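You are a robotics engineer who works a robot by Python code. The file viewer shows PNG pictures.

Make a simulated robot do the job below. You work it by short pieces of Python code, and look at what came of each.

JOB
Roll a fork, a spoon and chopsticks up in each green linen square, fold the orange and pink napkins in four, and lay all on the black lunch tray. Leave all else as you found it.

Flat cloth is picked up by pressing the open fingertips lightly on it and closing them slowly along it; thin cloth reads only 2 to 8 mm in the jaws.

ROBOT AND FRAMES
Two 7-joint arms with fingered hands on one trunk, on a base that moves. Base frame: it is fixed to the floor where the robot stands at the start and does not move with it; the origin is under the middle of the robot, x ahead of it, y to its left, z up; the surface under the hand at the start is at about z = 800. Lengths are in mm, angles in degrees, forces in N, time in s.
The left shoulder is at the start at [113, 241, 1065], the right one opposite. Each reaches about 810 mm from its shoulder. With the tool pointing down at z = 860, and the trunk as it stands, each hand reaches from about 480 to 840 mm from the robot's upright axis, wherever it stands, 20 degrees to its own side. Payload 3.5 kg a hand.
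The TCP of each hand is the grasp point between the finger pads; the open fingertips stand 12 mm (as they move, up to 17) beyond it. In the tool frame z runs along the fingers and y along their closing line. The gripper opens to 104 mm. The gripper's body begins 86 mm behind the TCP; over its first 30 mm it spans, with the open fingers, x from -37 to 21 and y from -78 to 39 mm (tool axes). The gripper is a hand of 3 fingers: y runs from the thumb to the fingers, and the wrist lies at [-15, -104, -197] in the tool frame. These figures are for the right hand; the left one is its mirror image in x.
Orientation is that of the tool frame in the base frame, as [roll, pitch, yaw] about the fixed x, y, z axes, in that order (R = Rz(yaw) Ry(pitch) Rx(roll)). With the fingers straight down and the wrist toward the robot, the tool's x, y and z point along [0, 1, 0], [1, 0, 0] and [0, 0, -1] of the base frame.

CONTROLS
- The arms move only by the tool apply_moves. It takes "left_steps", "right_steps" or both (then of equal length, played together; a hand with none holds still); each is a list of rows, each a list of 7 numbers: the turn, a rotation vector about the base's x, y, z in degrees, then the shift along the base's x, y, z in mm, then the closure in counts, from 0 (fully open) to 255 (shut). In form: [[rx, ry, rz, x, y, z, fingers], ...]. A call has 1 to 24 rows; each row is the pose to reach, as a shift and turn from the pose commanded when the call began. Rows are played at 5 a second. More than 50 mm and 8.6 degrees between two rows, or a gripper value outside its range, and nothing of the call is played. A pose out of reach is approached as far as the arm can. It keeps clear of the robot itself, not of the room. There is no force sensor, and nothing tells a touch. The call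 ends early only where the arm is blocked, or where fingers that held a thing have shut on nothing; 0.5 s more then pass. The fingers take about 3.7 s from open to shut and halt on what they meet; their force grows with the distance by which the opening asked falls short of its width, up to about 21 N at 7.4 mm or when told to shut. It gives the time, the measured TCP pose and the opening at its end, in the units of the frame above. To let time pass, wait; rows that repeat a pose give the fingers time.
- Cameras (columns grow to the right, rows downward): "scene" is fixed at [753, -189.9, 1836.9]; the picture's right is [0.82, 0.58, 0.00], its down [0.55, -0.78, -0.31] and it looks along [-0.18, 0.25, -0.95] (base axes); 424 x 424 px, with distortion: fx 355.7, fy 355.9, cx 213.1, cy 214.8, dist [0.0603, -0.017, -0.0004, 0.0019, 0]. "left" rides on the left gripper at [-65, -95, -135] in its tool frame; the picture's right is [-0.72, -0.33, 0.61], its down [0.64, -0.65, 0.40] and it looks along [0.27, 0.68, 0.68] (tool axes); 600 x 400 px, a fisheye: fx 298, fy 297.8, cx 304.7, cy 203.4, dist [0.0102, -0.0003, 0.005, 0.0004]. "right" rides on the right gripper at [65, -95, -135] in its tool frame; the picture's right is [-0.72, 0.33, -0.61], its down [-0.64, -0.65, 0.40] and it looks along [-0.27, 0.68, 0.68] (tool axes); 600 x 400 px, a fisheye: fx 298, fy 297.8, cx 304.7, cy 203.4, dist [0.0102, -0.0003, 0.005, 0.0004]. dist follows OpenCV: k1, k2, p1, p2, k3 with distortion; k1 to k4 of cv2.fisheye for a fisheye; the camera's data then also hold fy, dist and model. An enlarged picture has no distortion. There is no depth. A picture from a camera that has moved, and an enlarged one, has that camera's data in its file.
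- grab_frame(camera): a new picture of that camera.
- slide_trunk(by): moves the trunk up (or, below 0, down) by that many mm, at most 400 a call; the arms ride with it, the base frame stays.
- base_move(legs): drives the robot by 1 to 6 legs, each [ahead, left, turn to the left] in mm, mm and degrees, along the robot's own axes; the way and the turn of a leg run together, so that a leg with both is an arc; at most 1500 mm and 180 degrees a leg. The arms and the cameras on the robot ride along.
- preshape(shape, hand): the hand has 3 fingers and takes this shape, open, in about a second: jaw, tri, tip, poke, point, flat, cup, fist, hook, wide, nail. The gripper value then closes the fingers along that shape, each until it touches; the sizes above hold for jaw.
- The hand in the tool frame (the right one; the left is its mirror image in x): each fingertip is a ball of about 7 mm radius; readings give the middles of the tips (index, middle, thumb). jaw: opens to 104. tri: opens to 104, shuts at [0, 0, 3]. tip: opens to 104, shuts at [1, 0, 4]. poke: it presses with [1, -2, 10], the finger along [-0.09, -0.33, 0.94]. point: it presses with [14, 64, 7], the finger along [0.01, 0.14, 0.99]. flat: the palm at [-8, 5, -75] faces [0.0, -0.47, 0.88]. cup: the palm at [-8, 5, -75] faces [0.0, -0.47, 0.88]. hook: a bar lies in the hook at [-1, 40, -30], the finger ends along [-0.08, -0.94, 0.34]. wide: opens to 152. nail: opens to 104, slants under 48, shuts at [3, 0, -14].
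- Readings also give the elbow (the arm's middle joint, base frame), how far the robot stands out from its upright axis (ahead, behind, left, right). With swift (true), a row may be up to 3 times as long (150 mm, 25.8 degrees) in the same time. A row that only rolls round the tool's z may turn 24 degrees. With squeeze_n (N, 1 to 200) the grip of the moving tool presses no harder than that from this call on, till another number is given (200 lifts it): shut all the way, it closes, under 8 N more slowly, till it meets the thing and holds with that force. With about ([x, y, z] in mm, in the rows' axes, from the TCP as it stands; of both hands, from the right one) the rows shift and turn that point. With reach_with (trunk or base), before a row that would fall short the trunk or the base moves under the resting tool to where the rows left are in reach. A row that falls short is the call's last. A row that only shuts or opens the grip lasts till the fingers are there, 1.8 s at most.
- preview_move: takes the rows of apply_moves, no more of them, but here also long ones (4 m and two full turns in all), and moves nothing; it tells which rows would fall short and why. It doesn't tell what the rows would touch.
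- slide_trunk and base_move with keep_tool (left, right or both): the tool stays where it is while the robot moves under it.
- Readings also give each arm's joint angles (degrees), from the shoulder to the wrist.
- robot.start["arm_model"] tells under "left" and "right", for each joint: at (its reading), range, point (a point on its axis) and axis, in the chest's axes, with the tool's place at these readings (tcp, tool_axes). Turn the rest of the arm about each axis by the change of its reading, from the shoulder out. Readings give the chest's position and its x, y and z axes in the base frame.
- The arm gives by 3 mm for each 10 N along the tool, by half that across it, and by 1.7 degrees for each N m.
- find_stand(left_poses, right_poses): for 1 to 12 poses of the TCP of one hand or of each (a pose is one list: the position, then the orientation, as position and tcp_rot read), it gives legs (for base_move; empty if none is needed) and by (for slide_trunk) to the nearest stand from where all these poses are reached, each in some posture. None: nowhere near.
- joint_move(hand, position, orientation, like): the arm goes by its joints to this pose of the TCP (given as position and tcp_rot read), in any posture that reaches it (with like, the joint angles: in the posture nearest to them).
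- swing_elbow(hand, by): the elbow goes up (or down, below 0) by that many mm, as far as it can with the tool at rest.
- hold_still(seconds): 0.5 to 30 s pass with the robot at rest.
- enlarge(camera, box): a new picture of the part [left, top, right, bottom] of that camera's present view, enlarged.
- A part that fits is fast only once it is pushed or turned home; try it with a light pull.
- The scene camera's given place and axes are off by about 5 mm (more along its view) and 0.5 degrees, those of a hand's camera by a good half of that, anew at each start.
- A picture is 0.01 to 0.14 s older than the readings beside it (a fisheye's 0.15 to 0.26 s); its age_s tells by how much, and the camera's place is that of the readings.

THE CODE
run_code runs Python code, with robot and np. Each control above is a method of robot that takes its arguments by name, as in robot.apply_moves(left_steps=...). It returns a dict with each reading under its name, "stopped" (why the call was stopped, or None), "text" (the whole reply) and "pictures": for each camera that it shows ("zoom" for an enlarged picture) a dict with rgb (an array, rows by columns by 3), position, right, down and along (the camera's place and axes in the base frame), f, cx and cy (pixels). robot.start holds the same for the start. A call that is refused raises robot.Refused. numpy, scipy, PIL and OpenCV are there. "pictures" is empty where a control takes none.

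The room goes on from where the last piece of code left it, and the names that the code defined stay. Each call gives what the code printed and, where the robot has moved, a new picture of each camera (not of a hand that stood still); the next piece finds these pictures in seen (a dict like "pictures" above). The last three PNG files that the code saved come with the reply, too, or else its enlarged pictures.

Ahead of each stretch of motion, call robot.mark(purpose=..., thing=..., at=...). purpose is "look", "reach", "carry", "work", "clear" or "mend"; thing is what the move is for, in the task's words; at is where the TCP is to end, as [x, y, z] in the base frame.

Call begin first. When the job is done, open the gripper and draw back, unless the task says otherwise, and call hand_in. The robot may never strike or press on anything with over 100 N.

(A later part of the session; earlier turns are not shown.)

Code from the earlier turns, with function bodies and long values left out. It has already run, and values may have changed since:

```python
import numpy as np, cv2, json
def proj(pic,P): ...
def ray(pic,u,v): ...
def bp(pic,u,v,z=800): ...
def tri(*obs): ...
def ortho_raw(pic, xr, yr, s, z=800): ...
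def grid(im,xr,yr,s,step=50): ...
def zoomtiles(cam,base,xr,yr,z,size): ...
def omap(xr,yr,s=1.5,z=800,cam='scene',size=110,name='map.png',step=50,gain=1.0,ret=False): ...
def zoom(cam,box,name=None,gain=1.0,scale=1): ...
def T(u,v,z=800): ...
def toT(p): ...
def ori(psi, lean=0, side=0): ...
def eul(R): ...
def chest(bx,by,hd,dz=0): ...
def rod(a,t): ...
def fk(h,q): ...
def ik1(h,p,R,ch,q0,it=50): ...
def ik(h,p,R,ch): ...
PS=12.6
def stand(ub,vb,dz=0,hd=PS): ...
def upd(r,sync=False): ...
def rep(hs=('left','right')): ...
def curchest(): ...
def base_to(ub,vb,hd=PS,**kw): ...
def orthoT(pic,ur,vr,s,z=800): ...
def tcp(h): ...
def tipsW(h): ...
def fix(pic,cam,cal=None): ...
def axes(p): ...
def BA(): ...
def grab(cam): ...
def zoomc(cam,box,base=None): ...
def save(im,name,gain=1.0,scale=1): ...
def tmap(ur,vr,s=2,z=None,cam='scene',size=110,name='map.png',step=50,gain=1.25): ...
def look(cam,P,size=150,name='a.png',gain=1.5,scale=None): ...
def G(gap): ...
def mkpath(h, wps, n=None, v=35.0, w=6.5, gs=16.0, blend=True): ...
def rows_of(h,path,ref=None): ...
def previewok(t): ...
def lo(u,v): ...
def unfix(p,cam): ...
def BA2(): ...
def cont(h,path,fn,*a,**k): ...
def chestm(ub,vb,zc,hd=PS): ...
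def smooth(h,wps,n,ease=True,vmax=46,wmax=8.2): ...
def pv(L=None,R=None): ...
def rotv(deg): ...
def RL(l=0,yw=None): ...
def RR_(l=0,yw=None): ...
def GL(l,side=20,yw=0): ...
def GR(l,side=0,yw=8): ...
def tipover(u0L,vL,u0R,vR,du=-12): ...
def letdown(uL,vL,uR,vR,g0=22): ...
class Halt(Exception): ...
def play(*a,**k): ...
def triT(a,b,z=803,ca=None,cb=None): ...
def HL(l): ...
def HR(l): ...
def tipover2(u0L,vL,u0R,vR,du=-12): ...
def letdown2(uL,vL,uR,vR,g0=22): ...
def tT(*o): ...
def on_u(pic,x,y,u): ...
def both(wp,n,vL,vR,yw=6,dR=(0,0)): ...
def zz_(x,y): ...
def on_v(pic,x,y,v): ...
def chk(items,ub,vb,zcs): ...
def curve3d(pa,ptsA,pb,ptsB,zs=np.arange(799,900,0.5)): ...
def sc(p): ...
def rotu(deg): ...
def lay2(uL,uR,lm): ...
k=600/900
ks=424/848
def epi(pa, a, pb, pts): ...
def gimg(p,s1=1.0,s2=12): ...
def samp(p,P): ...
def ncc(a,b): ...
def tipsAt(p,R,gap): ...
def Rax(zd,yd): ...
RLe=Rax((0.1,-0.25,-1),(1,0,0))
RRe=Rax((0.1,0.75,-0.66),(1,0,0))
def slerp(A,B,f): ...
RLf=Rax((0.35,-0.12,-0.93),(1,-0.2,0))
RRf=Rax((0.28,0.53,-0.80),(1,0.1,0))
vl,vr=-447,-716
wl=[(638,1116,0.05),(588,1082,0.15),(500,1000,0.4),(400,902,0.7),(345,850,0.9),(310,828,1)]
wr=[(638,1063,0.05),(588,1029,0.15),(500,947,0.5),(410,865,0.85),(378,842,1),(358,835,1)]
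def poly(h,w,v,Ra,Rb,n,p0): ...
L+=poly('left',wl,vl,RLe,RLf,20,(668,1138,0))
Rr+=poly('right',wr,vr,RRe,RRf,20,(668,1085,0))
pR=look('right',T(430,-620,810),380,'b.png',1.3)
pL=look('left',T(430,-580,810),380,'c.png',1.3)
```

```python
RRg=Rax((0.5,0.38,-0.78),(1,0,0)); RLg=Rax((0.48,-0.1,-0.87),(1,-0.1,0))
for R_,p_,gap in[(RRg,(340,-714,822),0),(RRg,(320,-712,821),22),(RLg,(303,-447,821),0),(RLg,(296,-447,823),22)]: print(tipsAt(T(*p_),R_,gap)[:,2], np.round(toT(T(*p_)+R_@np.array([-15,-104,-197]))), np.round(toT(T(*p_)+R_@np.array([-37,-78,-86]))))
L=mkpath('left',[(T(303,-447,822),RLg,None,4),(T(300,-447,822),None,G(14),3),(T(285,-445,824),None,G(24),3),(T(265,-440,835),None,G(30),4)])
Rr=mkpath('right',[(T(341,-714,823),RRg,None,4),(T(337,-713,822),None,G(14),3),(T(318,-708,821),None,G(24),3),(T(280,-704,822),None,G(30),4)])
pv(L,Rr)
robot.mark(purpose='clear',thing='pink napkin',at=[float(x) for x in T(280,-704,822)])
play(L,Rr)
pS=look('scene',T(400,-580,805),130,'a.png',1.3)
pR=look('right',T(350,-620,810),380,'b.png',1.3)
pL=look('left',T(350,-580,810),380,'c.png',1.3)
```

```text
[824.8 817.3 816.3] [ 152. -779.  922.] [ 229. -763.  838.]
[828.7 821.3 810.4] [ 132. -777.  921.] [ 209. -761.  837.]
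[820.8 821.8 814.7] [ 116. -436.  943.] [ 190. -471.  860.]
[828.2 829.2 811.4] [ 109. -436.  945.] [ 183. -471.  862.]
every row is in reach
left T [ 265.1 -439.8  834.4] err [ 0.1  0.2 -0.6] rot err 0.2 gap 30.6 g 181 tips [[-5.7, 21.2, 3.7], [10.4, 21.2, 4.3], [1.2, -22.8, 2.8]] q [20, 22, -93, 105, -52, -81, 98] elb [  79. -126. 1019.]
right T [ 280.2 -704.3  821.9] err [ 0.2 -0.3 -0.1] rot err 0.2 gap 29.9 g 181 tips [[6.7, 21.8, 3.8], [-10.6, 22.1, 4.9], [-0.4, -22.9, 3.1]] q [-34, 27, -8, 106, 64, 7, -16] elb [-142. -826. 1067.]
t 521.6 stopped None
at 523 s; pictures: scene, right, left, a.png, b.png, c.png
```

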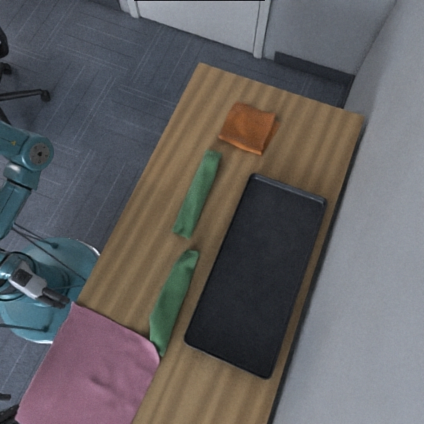

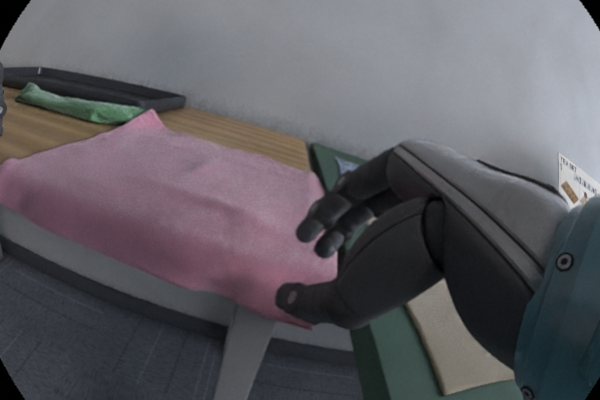

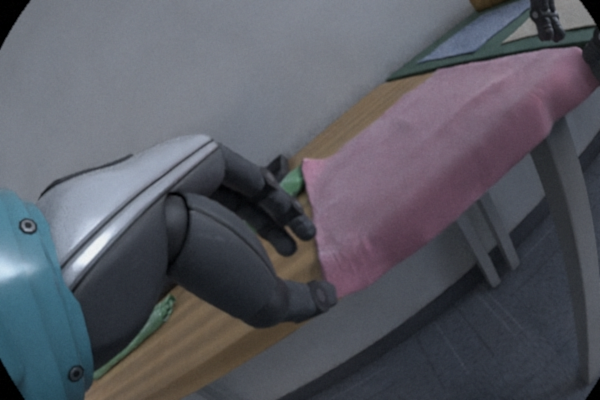

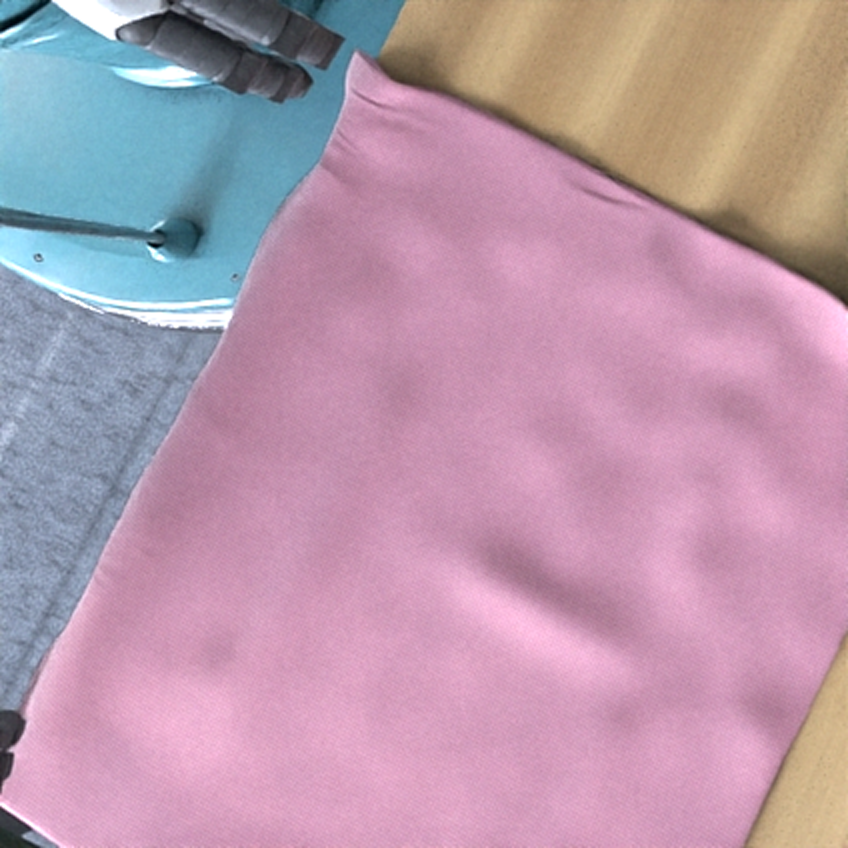

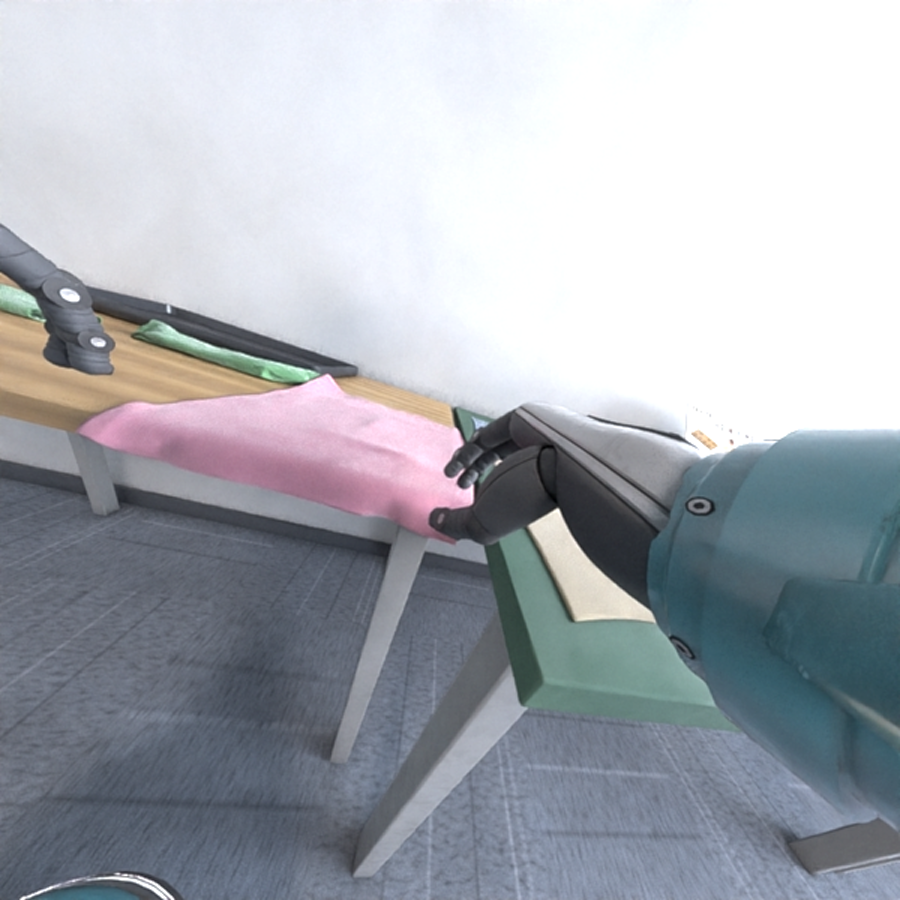

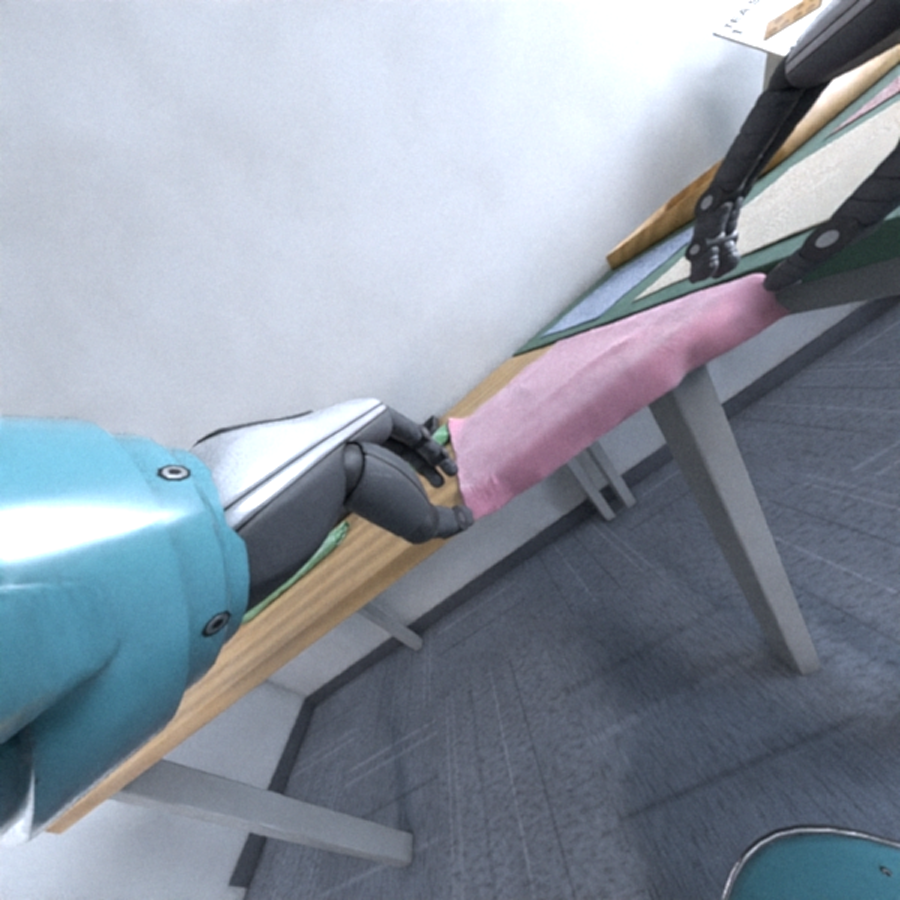

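```python
print('P',tT((pR,80*k,432*k),(pS,358*ks,50*ks)))
print('Q',tT((pR,455*k,542*k),(pL,788*k,315*k)))
print('BL',tT((pR,328*k,375*k),(pL,448*k,420*k)))
print('BR',tT((pR,462*k,432*k),(pL,556*k,345*k)))
pR0,pL0=pR,pL
robot.mark(purpose='reach',thing='middle line of the pink napkin',at=[float(x) for x in T(425,-712,808)])
L=smooth('left',[(T(300,-440,885),slerp(RLg,ori(PS-10),0.4),G(36)),(T(420,-450,900),ori(PS-10,-1),G(39))],10)
Rr=smooth('right',[(T(305,-706,880),slerp(RRg,ori(PS+10),0.4),G(36)),(T(420,-712,900),ori(PS+10,-1),G(39))],10)
n=max(len(L),len(Rr)); L+=[L[-1]]*(n-len(L)); Rr+=[Rr[-1]]*(n-len(Rr))
pv(L,Rr); play(L,Rr)
tmap((240,620),(-780,-400),2.3,z=802,cam='scene',size=110,name='a.png',step=20)
tmap((240,620),(-780,-400),2.3,z=802,cam='left',size=None,name='b.png',step=20,gain=1.4)
tmap((240,620),(-780,-400),2.3,z=802,cam='right',size=None,name='c.png',step=20,gain=1.4)
```

```text
P (array([ 281.1, -433. ,  791.9]), [1.2, 1.2])
Q (array([ 283.5, -730. ,  765. ]), [1.3, 1.3])
BL (array([ 591.3, -452. ,  827.5]), [1.2, 1.2])
BR (array([ 657.9, -766.6,  779.8]), [1.5, 1.5])
every row is in reach
left T [ 419.9 -450.1  900.5] err [-0.1 -0.1  0.5] rot err 0.3 gap 38.5 g 159 tips [[-6.4, 26.3, 3.2], [10.5, 25.9, 4.5], [-1.1, -26.9, 3.3]] q [45, 15, -70, 97, 11, -78, 62] elb [ 204. -159. 1079.]
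right T [ 420.2 -711.6  900.4] err [0.2 0.4 0.4] rot err 0.2 gap 38.2 g 159 tips [[6.0, 25.9, 5.1], [-10.6, 26.0, 3.9], [0.0, -26.8, 3.0]] q [8, 17, -3, 111, 19, -75, -1] elb [  51. -779. 1012.]
t 525.5 stopped None
at 526 s; pictures: scene, right, left, a.png, b.png, c.png
```

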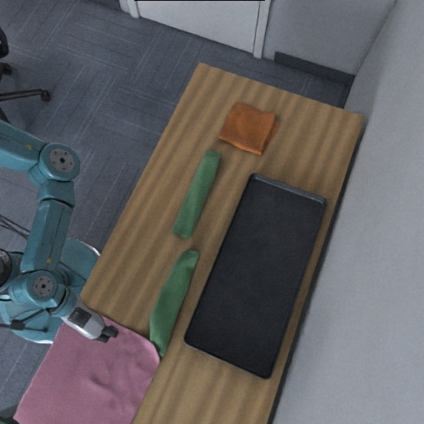

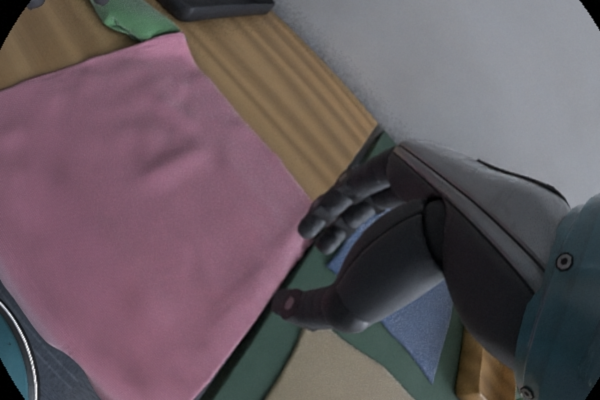

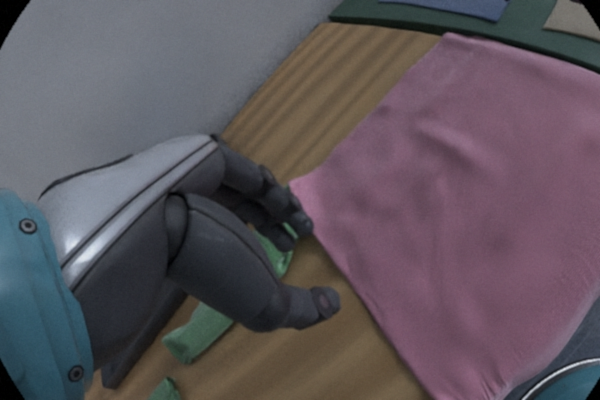

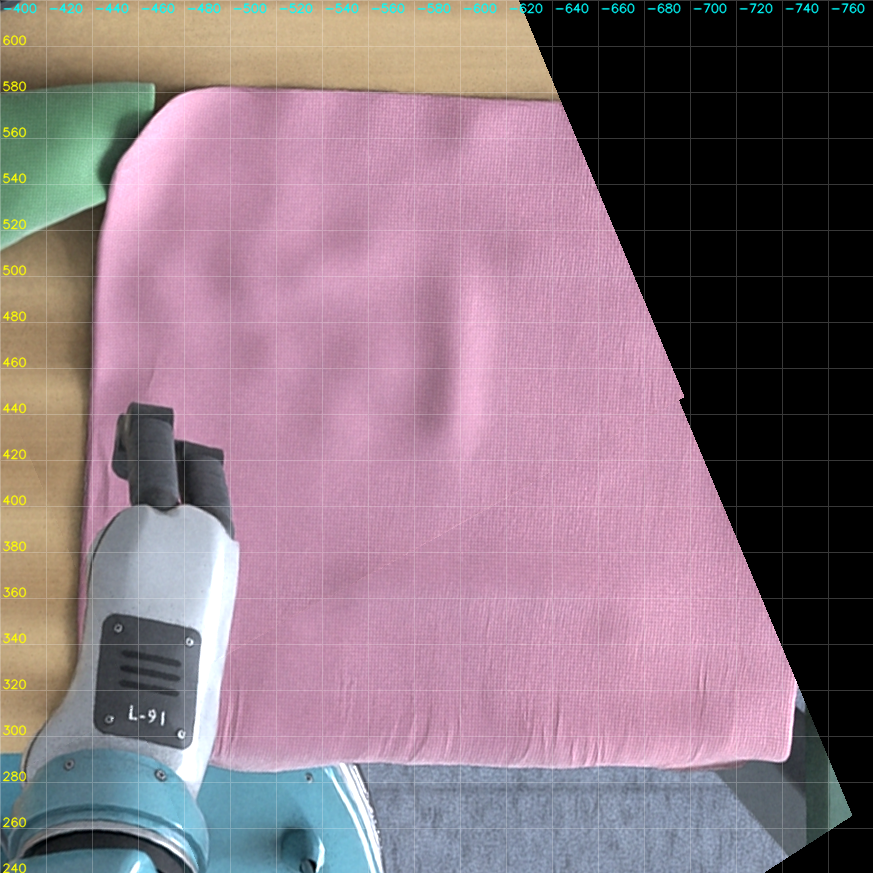

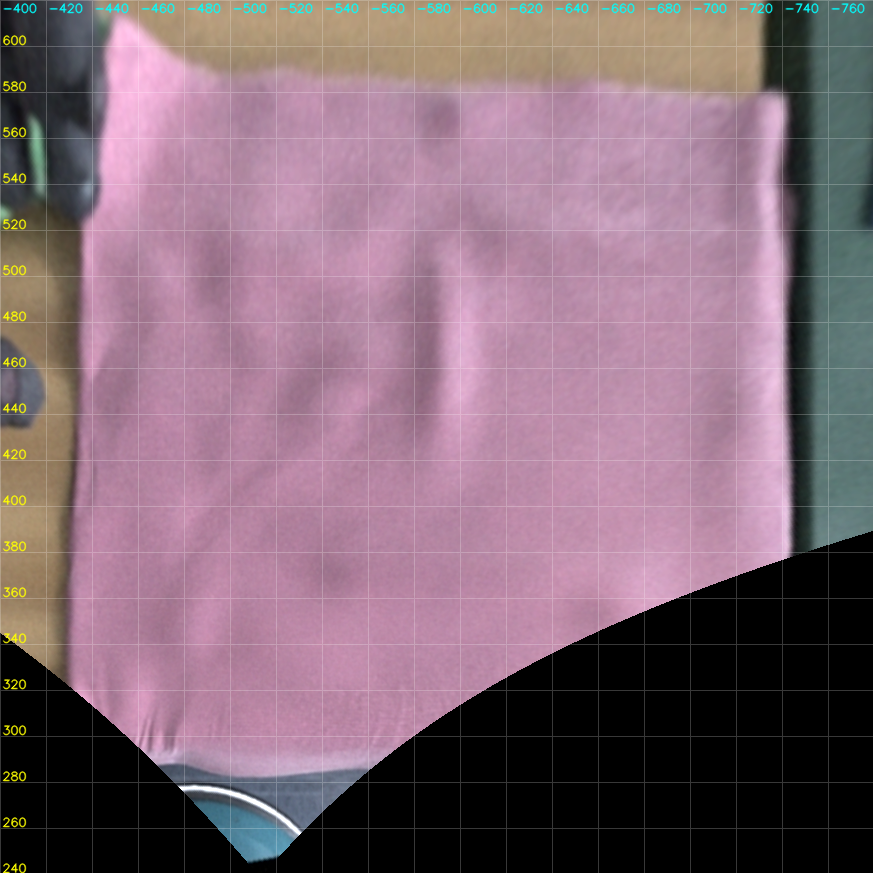

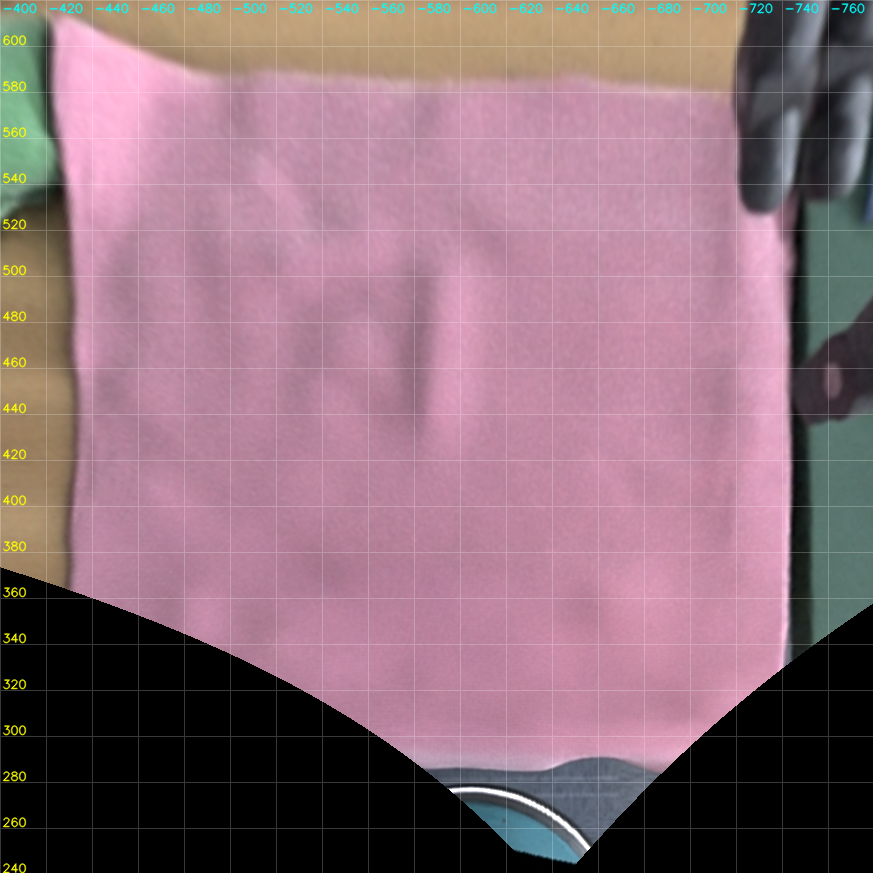

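```python
hemR=[(80,432),(120,452),(200,472),(290,497),(350,514),(392,521),(425,535),(455,542)]
for a in[(480,517),(510,500),(560,466),(620,425),(680,385),(705,362),(750,340),(785,317)]:
    print(a,epi(pL0,a,pR0,hemR)[:2])
save(pR0['rgb'][240:400,30:350],'a.png',1.3,3); save(pL0['rgb'][160:370,280:560],'b.png',1.3,3)
print([np.round(toT(bp(pR0,a[0]*k,a[1]*k,800)),0) for a in[(5,402),(90,412)]])
```

```text
(480, 517) (array([ 292.1, -432.2,  778. ]), 0.0)
(510, 500) (array([ 293.4, -467. ,  772. ]), 0.0)
(560, 466) (array([ 295.7, -526.5,  767.4]), 0.0)
(620, 425) (array([ 288. , -588. ,  770.4]), 0.1)
(680, 385) (array([ 315.1, -670. ,  745.6]), 0.0)
(705, 362) (array([ 285.8, -667.6,  772.3]), 0.0)
(750, 340) (array([ 295.8, -716.4,  755.5]), 0.0)
(785, 317) (array([ 285.6, -730.7,  763.3]), 1.2)
[array([ 284., -390.,  800.]), array([ 297., -422.,  800.])]
at 526 s; pictures: a.png, b.png
```

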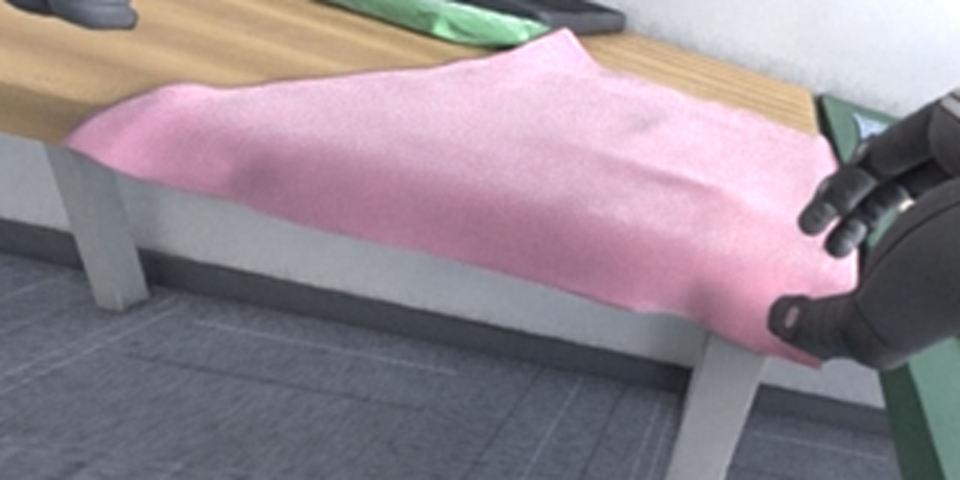

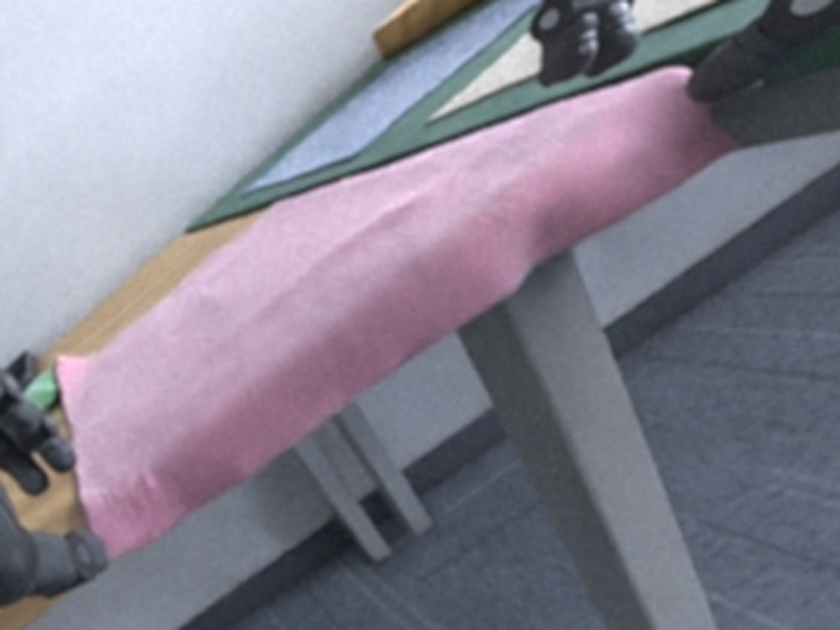

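```python
RLo=ori(PS-4,-1); RRo=ori(PS-2,-1)
L=smooth('left',[(T(430,-453,850),RLo,G(39)),(T(431.5,-453.5,820),RLo,G(39))],6)
Rr=smooth('right',[(T(417,-712,850),RRo,G(39)),(T(416.5,-712,820),RRo,G(39))],6)
L=cont('left',L,mkpath,[(T(431.5,-453.5,813),None,None,1),(T(431.5,-453.5,808.5),None,None,2),(None,None,255,12)])
Rr=cont('right',Rr,mkpath,[(T(416.5,-712,813),None,None,1),(T(416.5,-712,808.5),None,None,2),(None,None,255,12)])
print(len(L),len(Rr)); pv(L,Rr)
play(L,Rr,squeeze_n=18)
pR=look('right',T(417,-712,812),170,'a.png',1.4)
pL=look('left',T(431,-453,812),170,'b.png',1.4)
```

```text
21 21
every row is in reach
left T [ 432.3 -455.   812.1] err [ 0.8 -1.5  3.6] rot err 0.5 gap 6.8 g 255 tips [[-7.5, 10.2, 4.1], [10.4, 6.9, 0.6], [-1.0, -2.9, 0.4]] q [40, 9, -73, 78, 2, -66, 69] elb [ 188. -193. 1061.]
right T [ 416.7 -711.7  810.8] err [0.2 0.3 2.3] rot err 0.4 gap 8.3 g 255 tips [[7.0, 9.5, 2.9], [-10.8, 6.5, 0.5], [1.3, -1.7, -0.2]] q [4, 12, -6, 98, 5, -59, 11] elb [  30. -753. 1003.]
t 531.8 stopped None
at 532 s; pictures: scene, right, left, a.png, b.png
```

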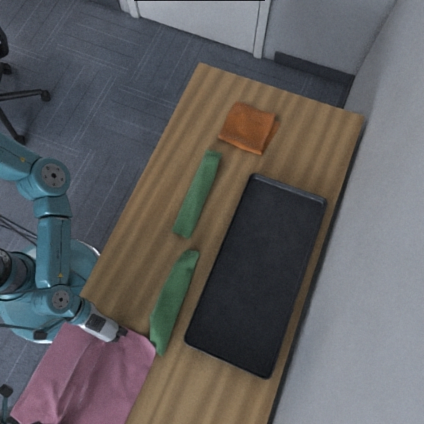

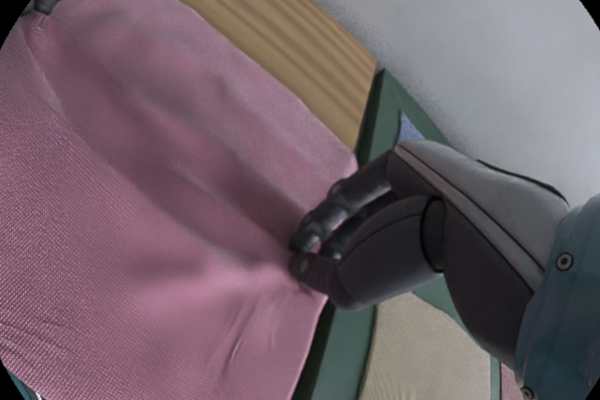

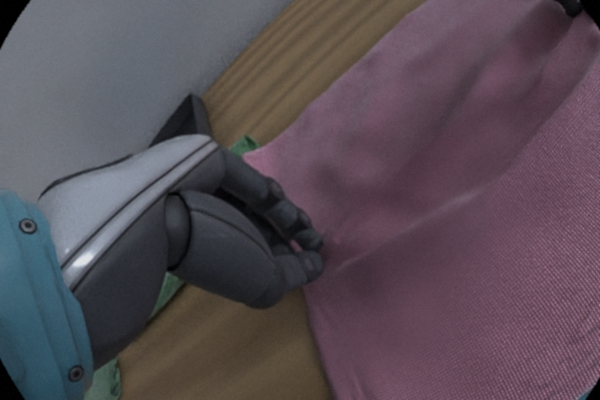

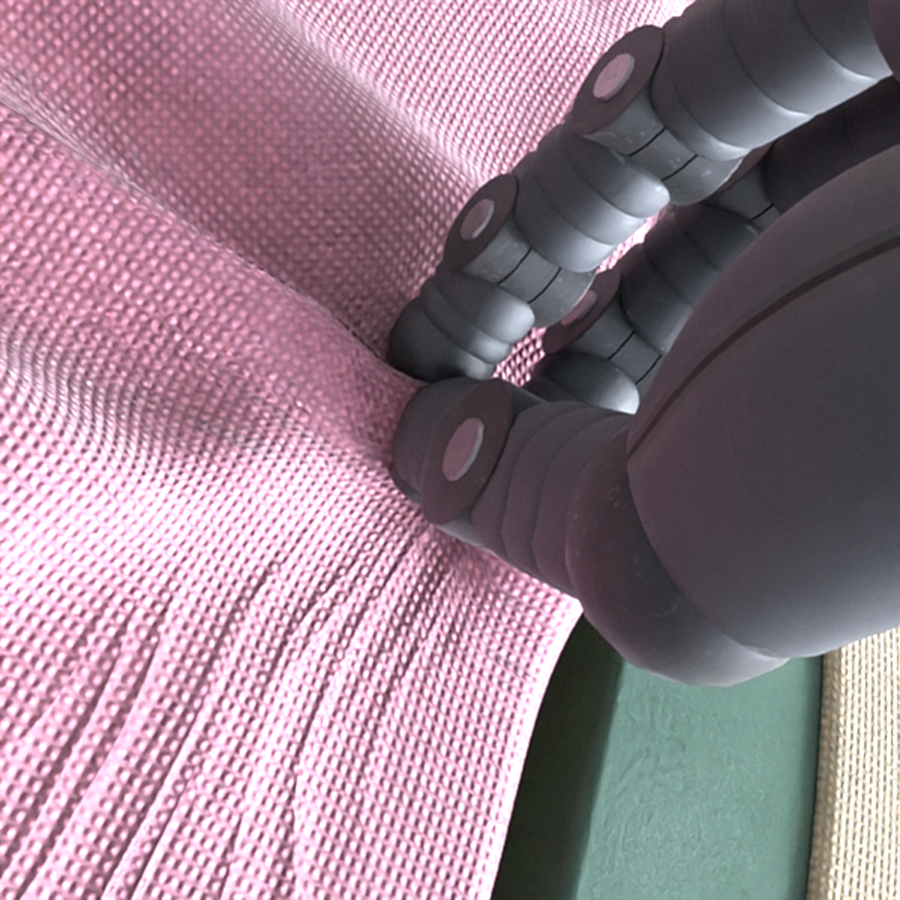

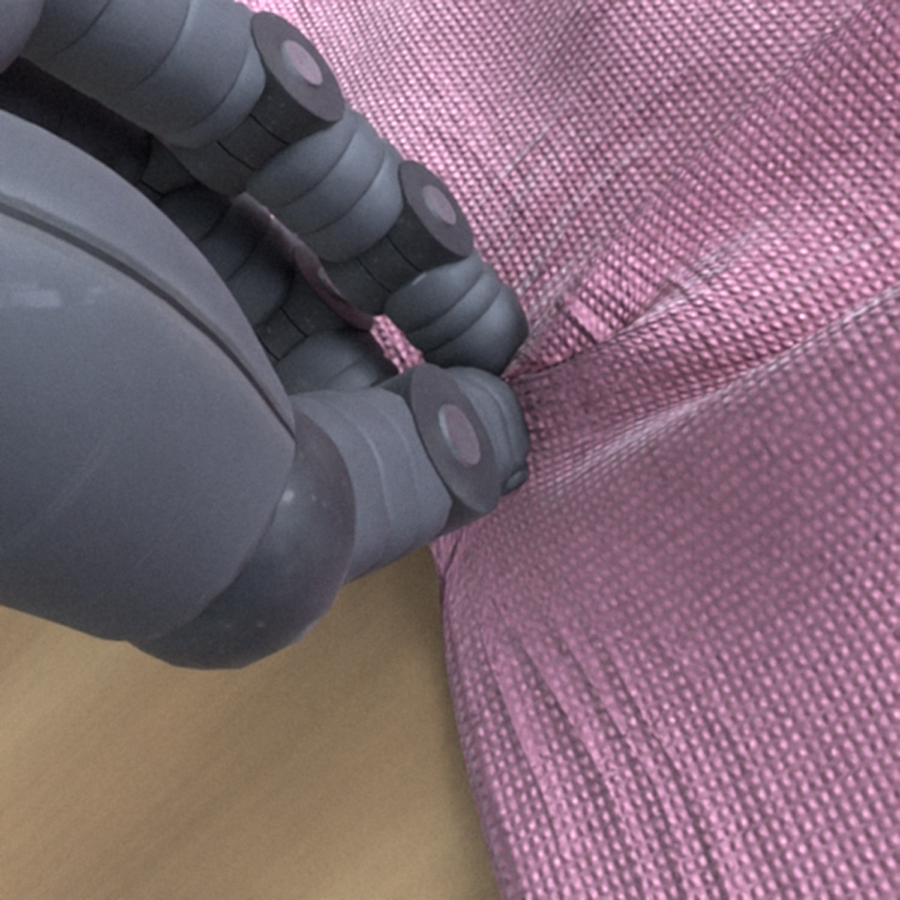

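```python
robot.mark(purpose='work',thing='fold the pink napkin in half',at=[float(x) for x in T(500,-300,990)])
L=smooth('left',[(T(430,-453.5,850),None,None)],5)
Rr=smooth('right',[(T(418,-712,850),None,None)],5)
play(L,Rr)
pR=look('right',T(420,-660,840),330,'a.png',1.4)
pL=look('left',T(431,-500,840),330,'b.png',1.4)
```

```text
left T [ 429.9 -453.8  850.6] err [-0.1 -0.3  0.6] rot err 0.2 gap 5.8 g 255 tips [[-7.5, 9.1, 4.0], [11.0, 7.0, 2.4], [-1.0, -2.9, 0.4]] q [42, 10, -71, 86, 5, -73, 67] elb [ 194. -183. 1067.]
right T [ 417.9 -711.6  849.7] err [-0.1  0.4 -0.3] rot err 0.1 gap 4.0 g 255 tips [[5.7, 8.2, 3.3], [-10.9, 5.2, 1.6], [-0.4, -2.0, 0.4]] q [5, 13, -5, 105, 6, -67, 11] elb [  35. -757. 1004.]
t 533.3 stopped None
at 533 s; pictures: scene, right, left, a.png, b.png
```

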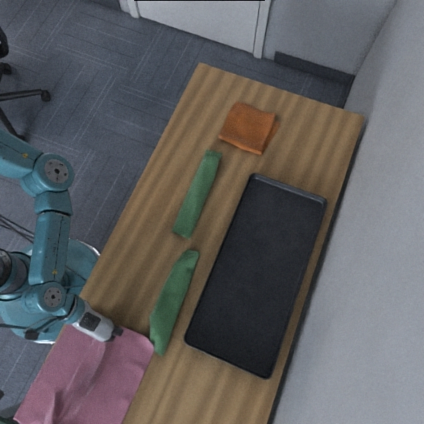

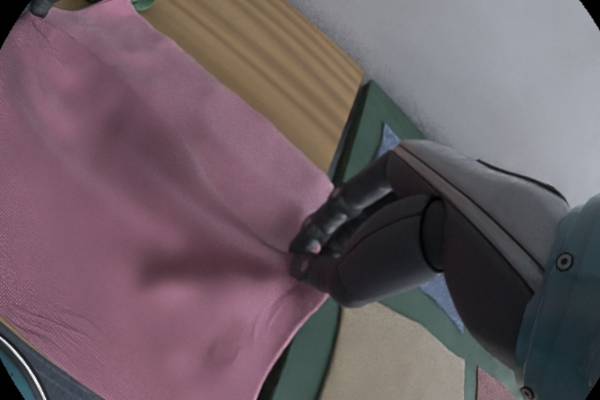

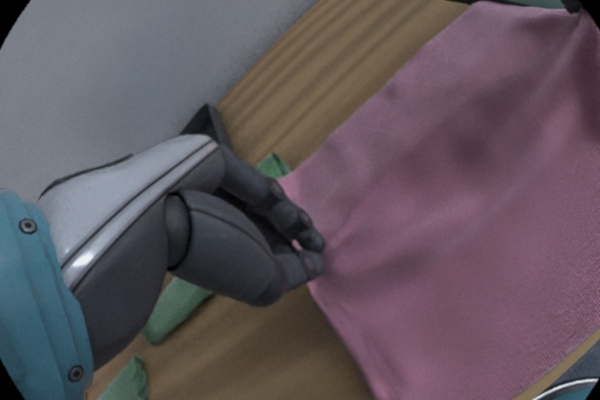

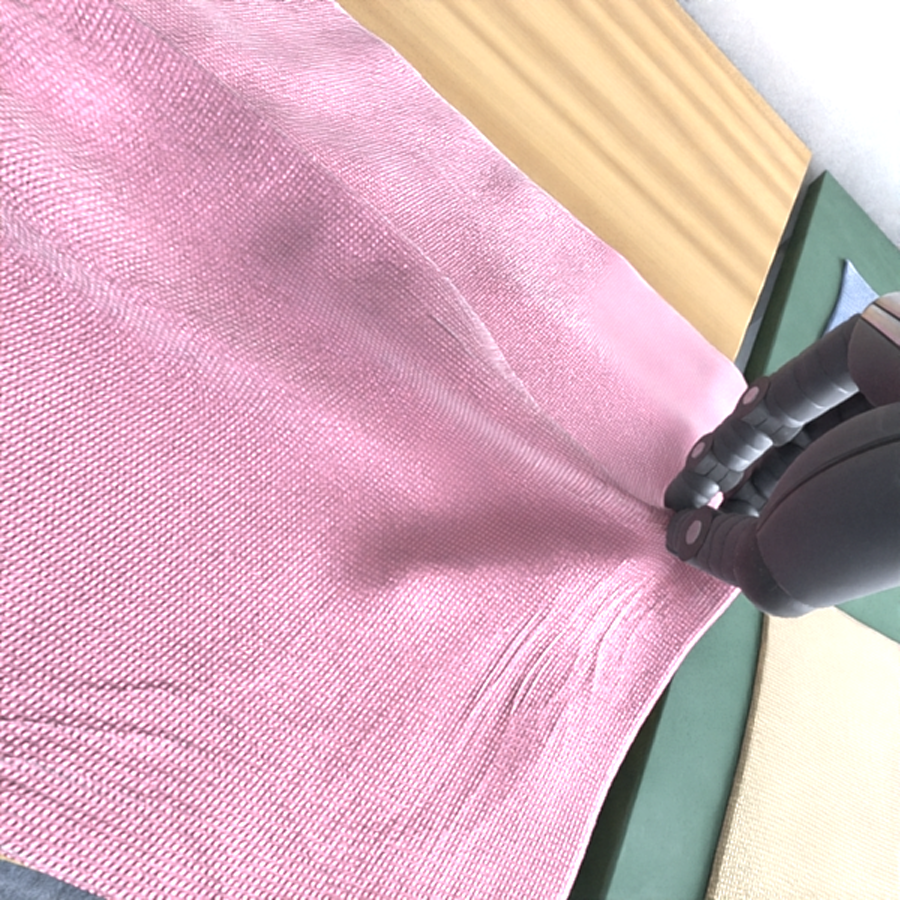

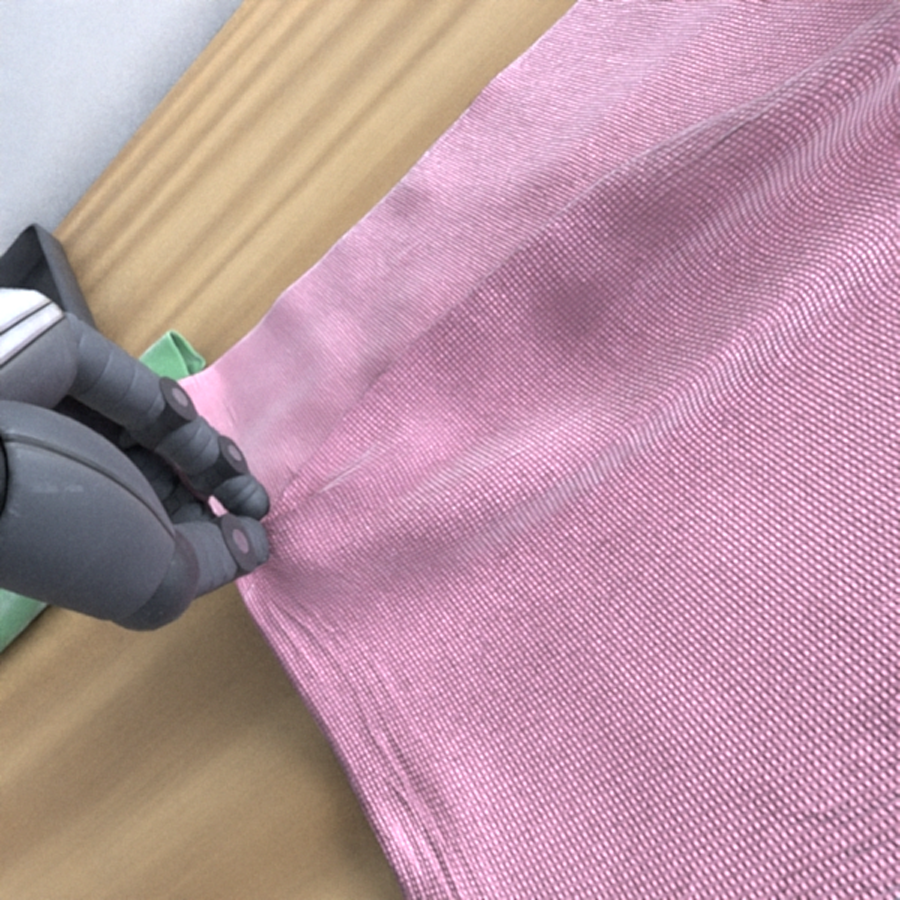

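```python
L=smooth('left',[(T(428,-452,915),None,None),(T(440,-420,980),ori(PS-7,-1),None),(T(500,-305,1000),ori(PS-8,-1),None)],16)
Rr=smooth('right',[(T(424,-712,915),None,None),(T(440,-682,980),ori(PS+4,-1),None),(T(500,-567,1000),ori(PS+8,-1),None)],16)
print([round(np.linalg.norm(a[0]-b[0])) for a,b in zip(L,Rr)])
pv(L,Rr); play(L,Rr)
pR=look('right',T(500,-460,900),330,'a.png',1.5)
pL=look('left',T(500,-420,900),330,'b.png',1.5)
pS=look('scene',T(500,-440,900),140,'c.png',1.3)
```

```text
[259, 259, 259, 259, 260, 261, 261, 262, 262, 263, 263, 263, 262, 262, 262, 262]
every row is in reach
left T [ 500.3 -304.7 1000. ] err [0.3 0.3 0. ] rot err 0.3 gap 5.8 g 255 tips [[-7.5, 9.1, 4.0], [11.0, 7.0, 2.4], [-1.0, -2.9, 0.4]] q [53, 32, -55, 101, 31, -78, 45] elb [ 215.  -70. 1138.]
right T [ 500.2 -567.2  999.9] err [ 0.2 -0.2 -0.1] rot err 0.1 gap 4.0 g 255 tips [[6.7, 7.1, 3.1], [-10.9, 5.2, 1.6], [-0.4, -2.0, 0.4]] q [38, 12, -30, 100, 13, -88, 25] elb [ 191. -740. 1067.]
t 537.2 stopped None
at 538 s; pictures: scene, right, left, a.png, b.png, c.png
```

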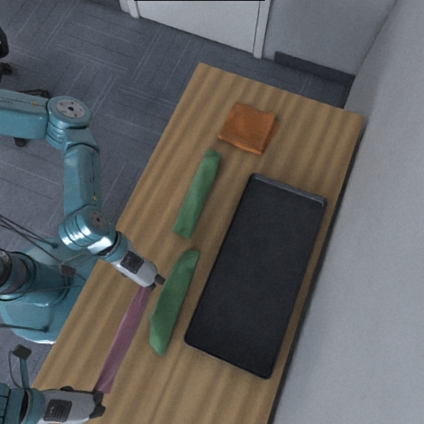

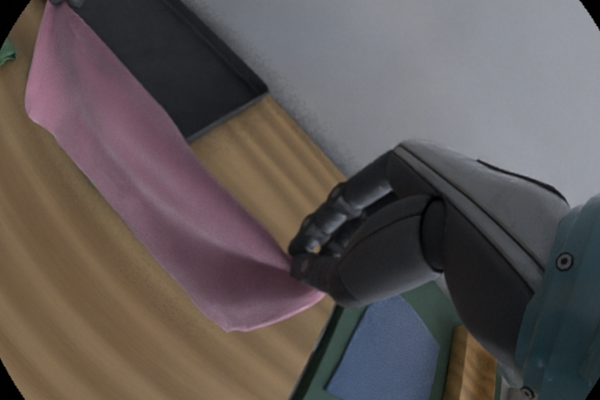

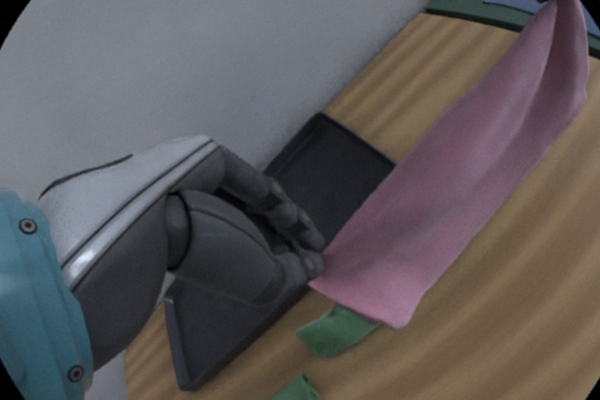

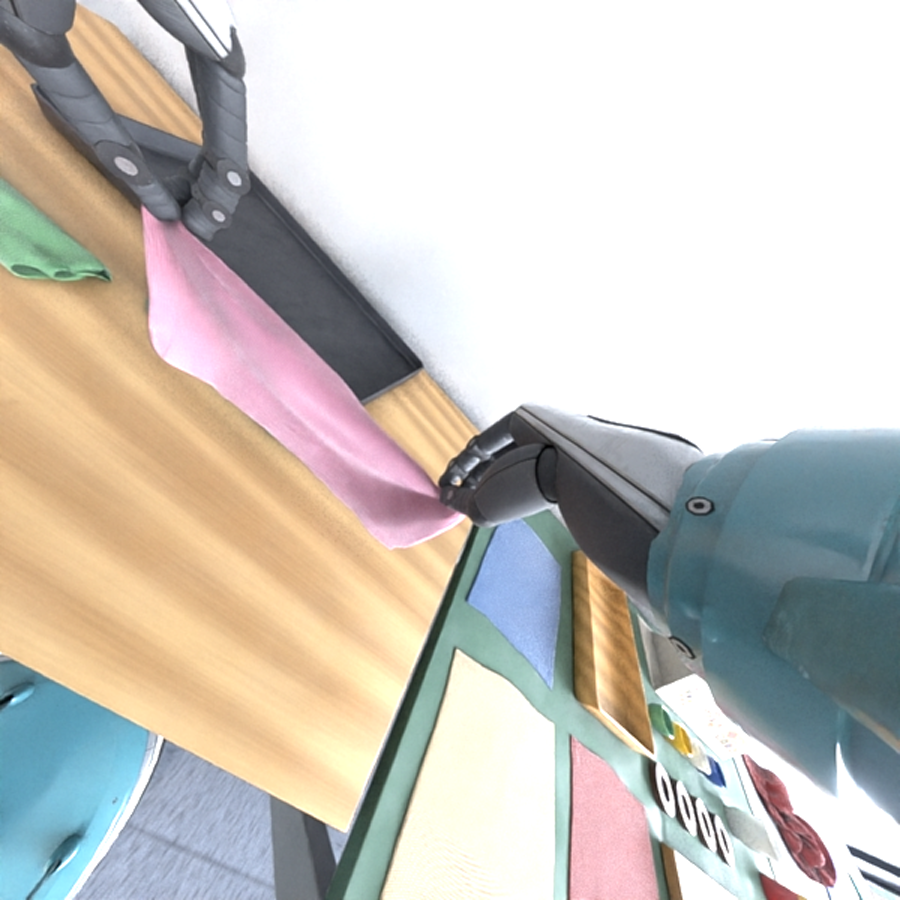

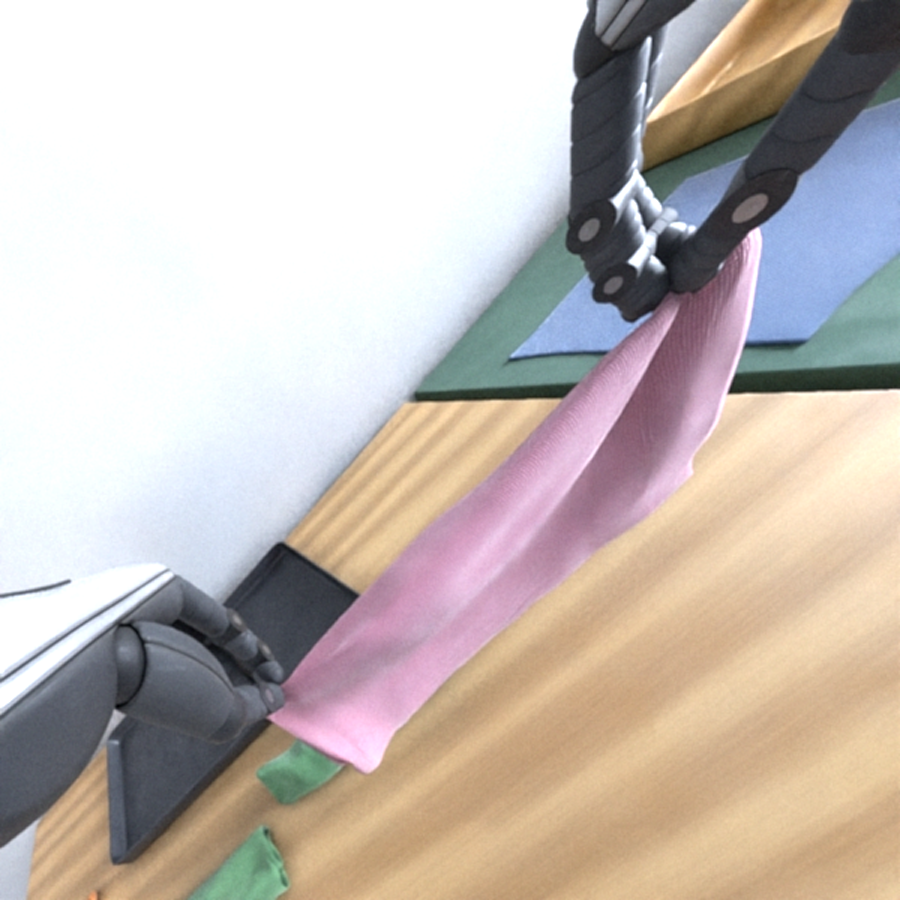

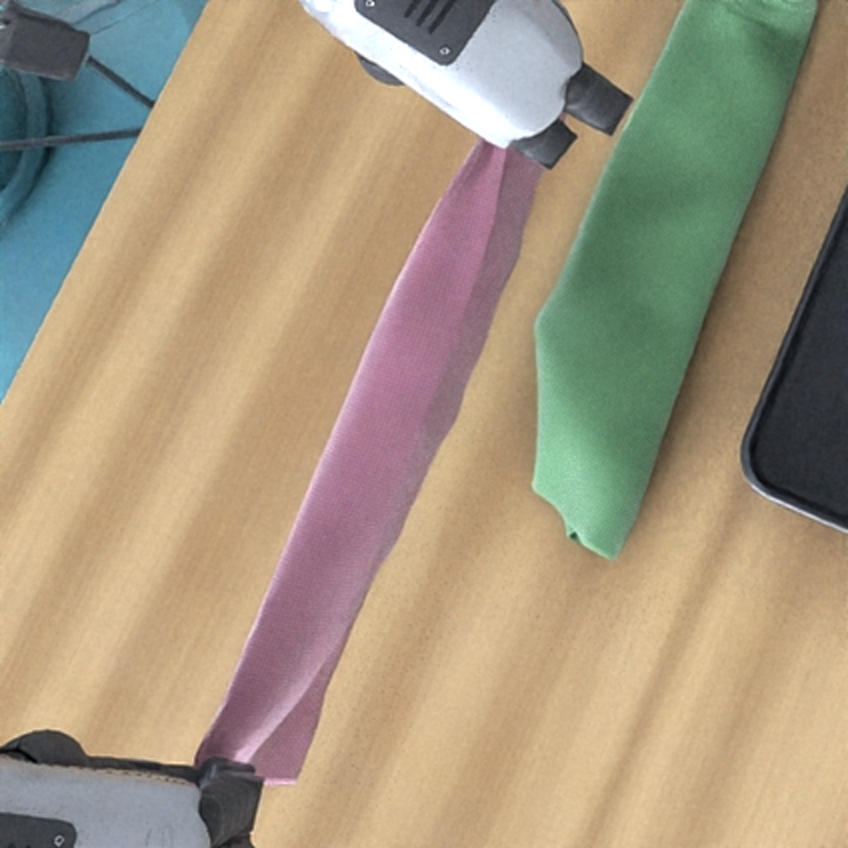

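```python
print('P',tT((pR,160*k,358*k),(pL,368*k,772*k)))
print('Q',tT((pR,388*k,547*k),(pL,690*k,472*k)))
print('BR',[np.round(toT(bp(pS,297*ks,783*ks,z)),0) for z in(835,850)])
print('far hem mid',[np.round(toT(bp(pS,445*ks,440*ks,z)),0) for z in(835,850)])
wp=[(488,968,-2),(455,940,-6),(410,897,-12),(365,853,-20),(333,824,-26)]
L=smooth('left',[(T(u,-304,z),rotv(l)@ori(PS-7),None) for u,z,l in wp],15)
Rr=smooth('right',[(T(u,-568,z),rotv(l)@ori(PS+7),None) for u,z,l in wp],15)
pv(L,Rr)
```

```text
P (array([ 477.2, -286.8,  854.5]), [0.3, 0.3])
Q (array([ 479.9, -589.6,  871.3]), [0.4, 0.4])
BR [array([ 500., -594.,  835.]), array([ 502., -591.,  850.])]
far hem mid [array([ 496., -447.,  835.]), array([ 499., -445.,  850.])]
every row is in reach
at 538 s; pictures: scene
```

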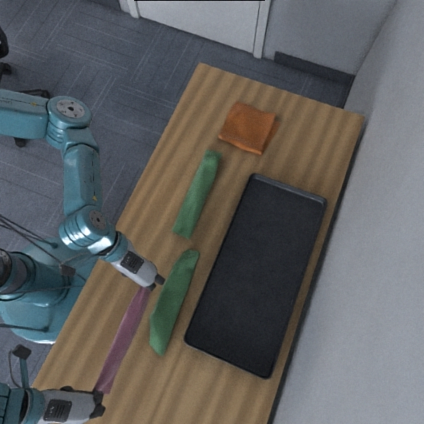

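```python
play(L,Rr)
pS=look('scene',T(410,-440,805),140,'a.png',1.3)
pR=look('right',T(400,-480,810),330,'b.png',1.3)
pL=look('left',T(400,-400,810),330,'c.png',1.3)
```

```text
left T [ 332.7 -304.6  823.7] err [-0.3 -0.6 -0.3] rot err 0.2 gap 5.8 g 255 tips [[-7.5, 9.1, 4.0], [11.0, 7.0, 2.4], [-1.0, -2.9, 0.4]] q [9, 39, -66, 110, -46, -58, 87] elb [  36.  -41. 1050.]
right T [ 333.6 -567.7  824. ] err [0.6 0.3 0. ] rot err 0.3 gap 3.6 g 255 tips [[6.7, 7.1, 3.1], [-10.9, 5.2, 1.6], [0.2, -2.9, 1.1]] q [-13, 17, -36, 108, -49, -39, 60] elb [ -59. -767. 1011.]
t 541.9 stopped None
at 542 s; pictures: scene, right, left, a.png, b.png, c.png
```

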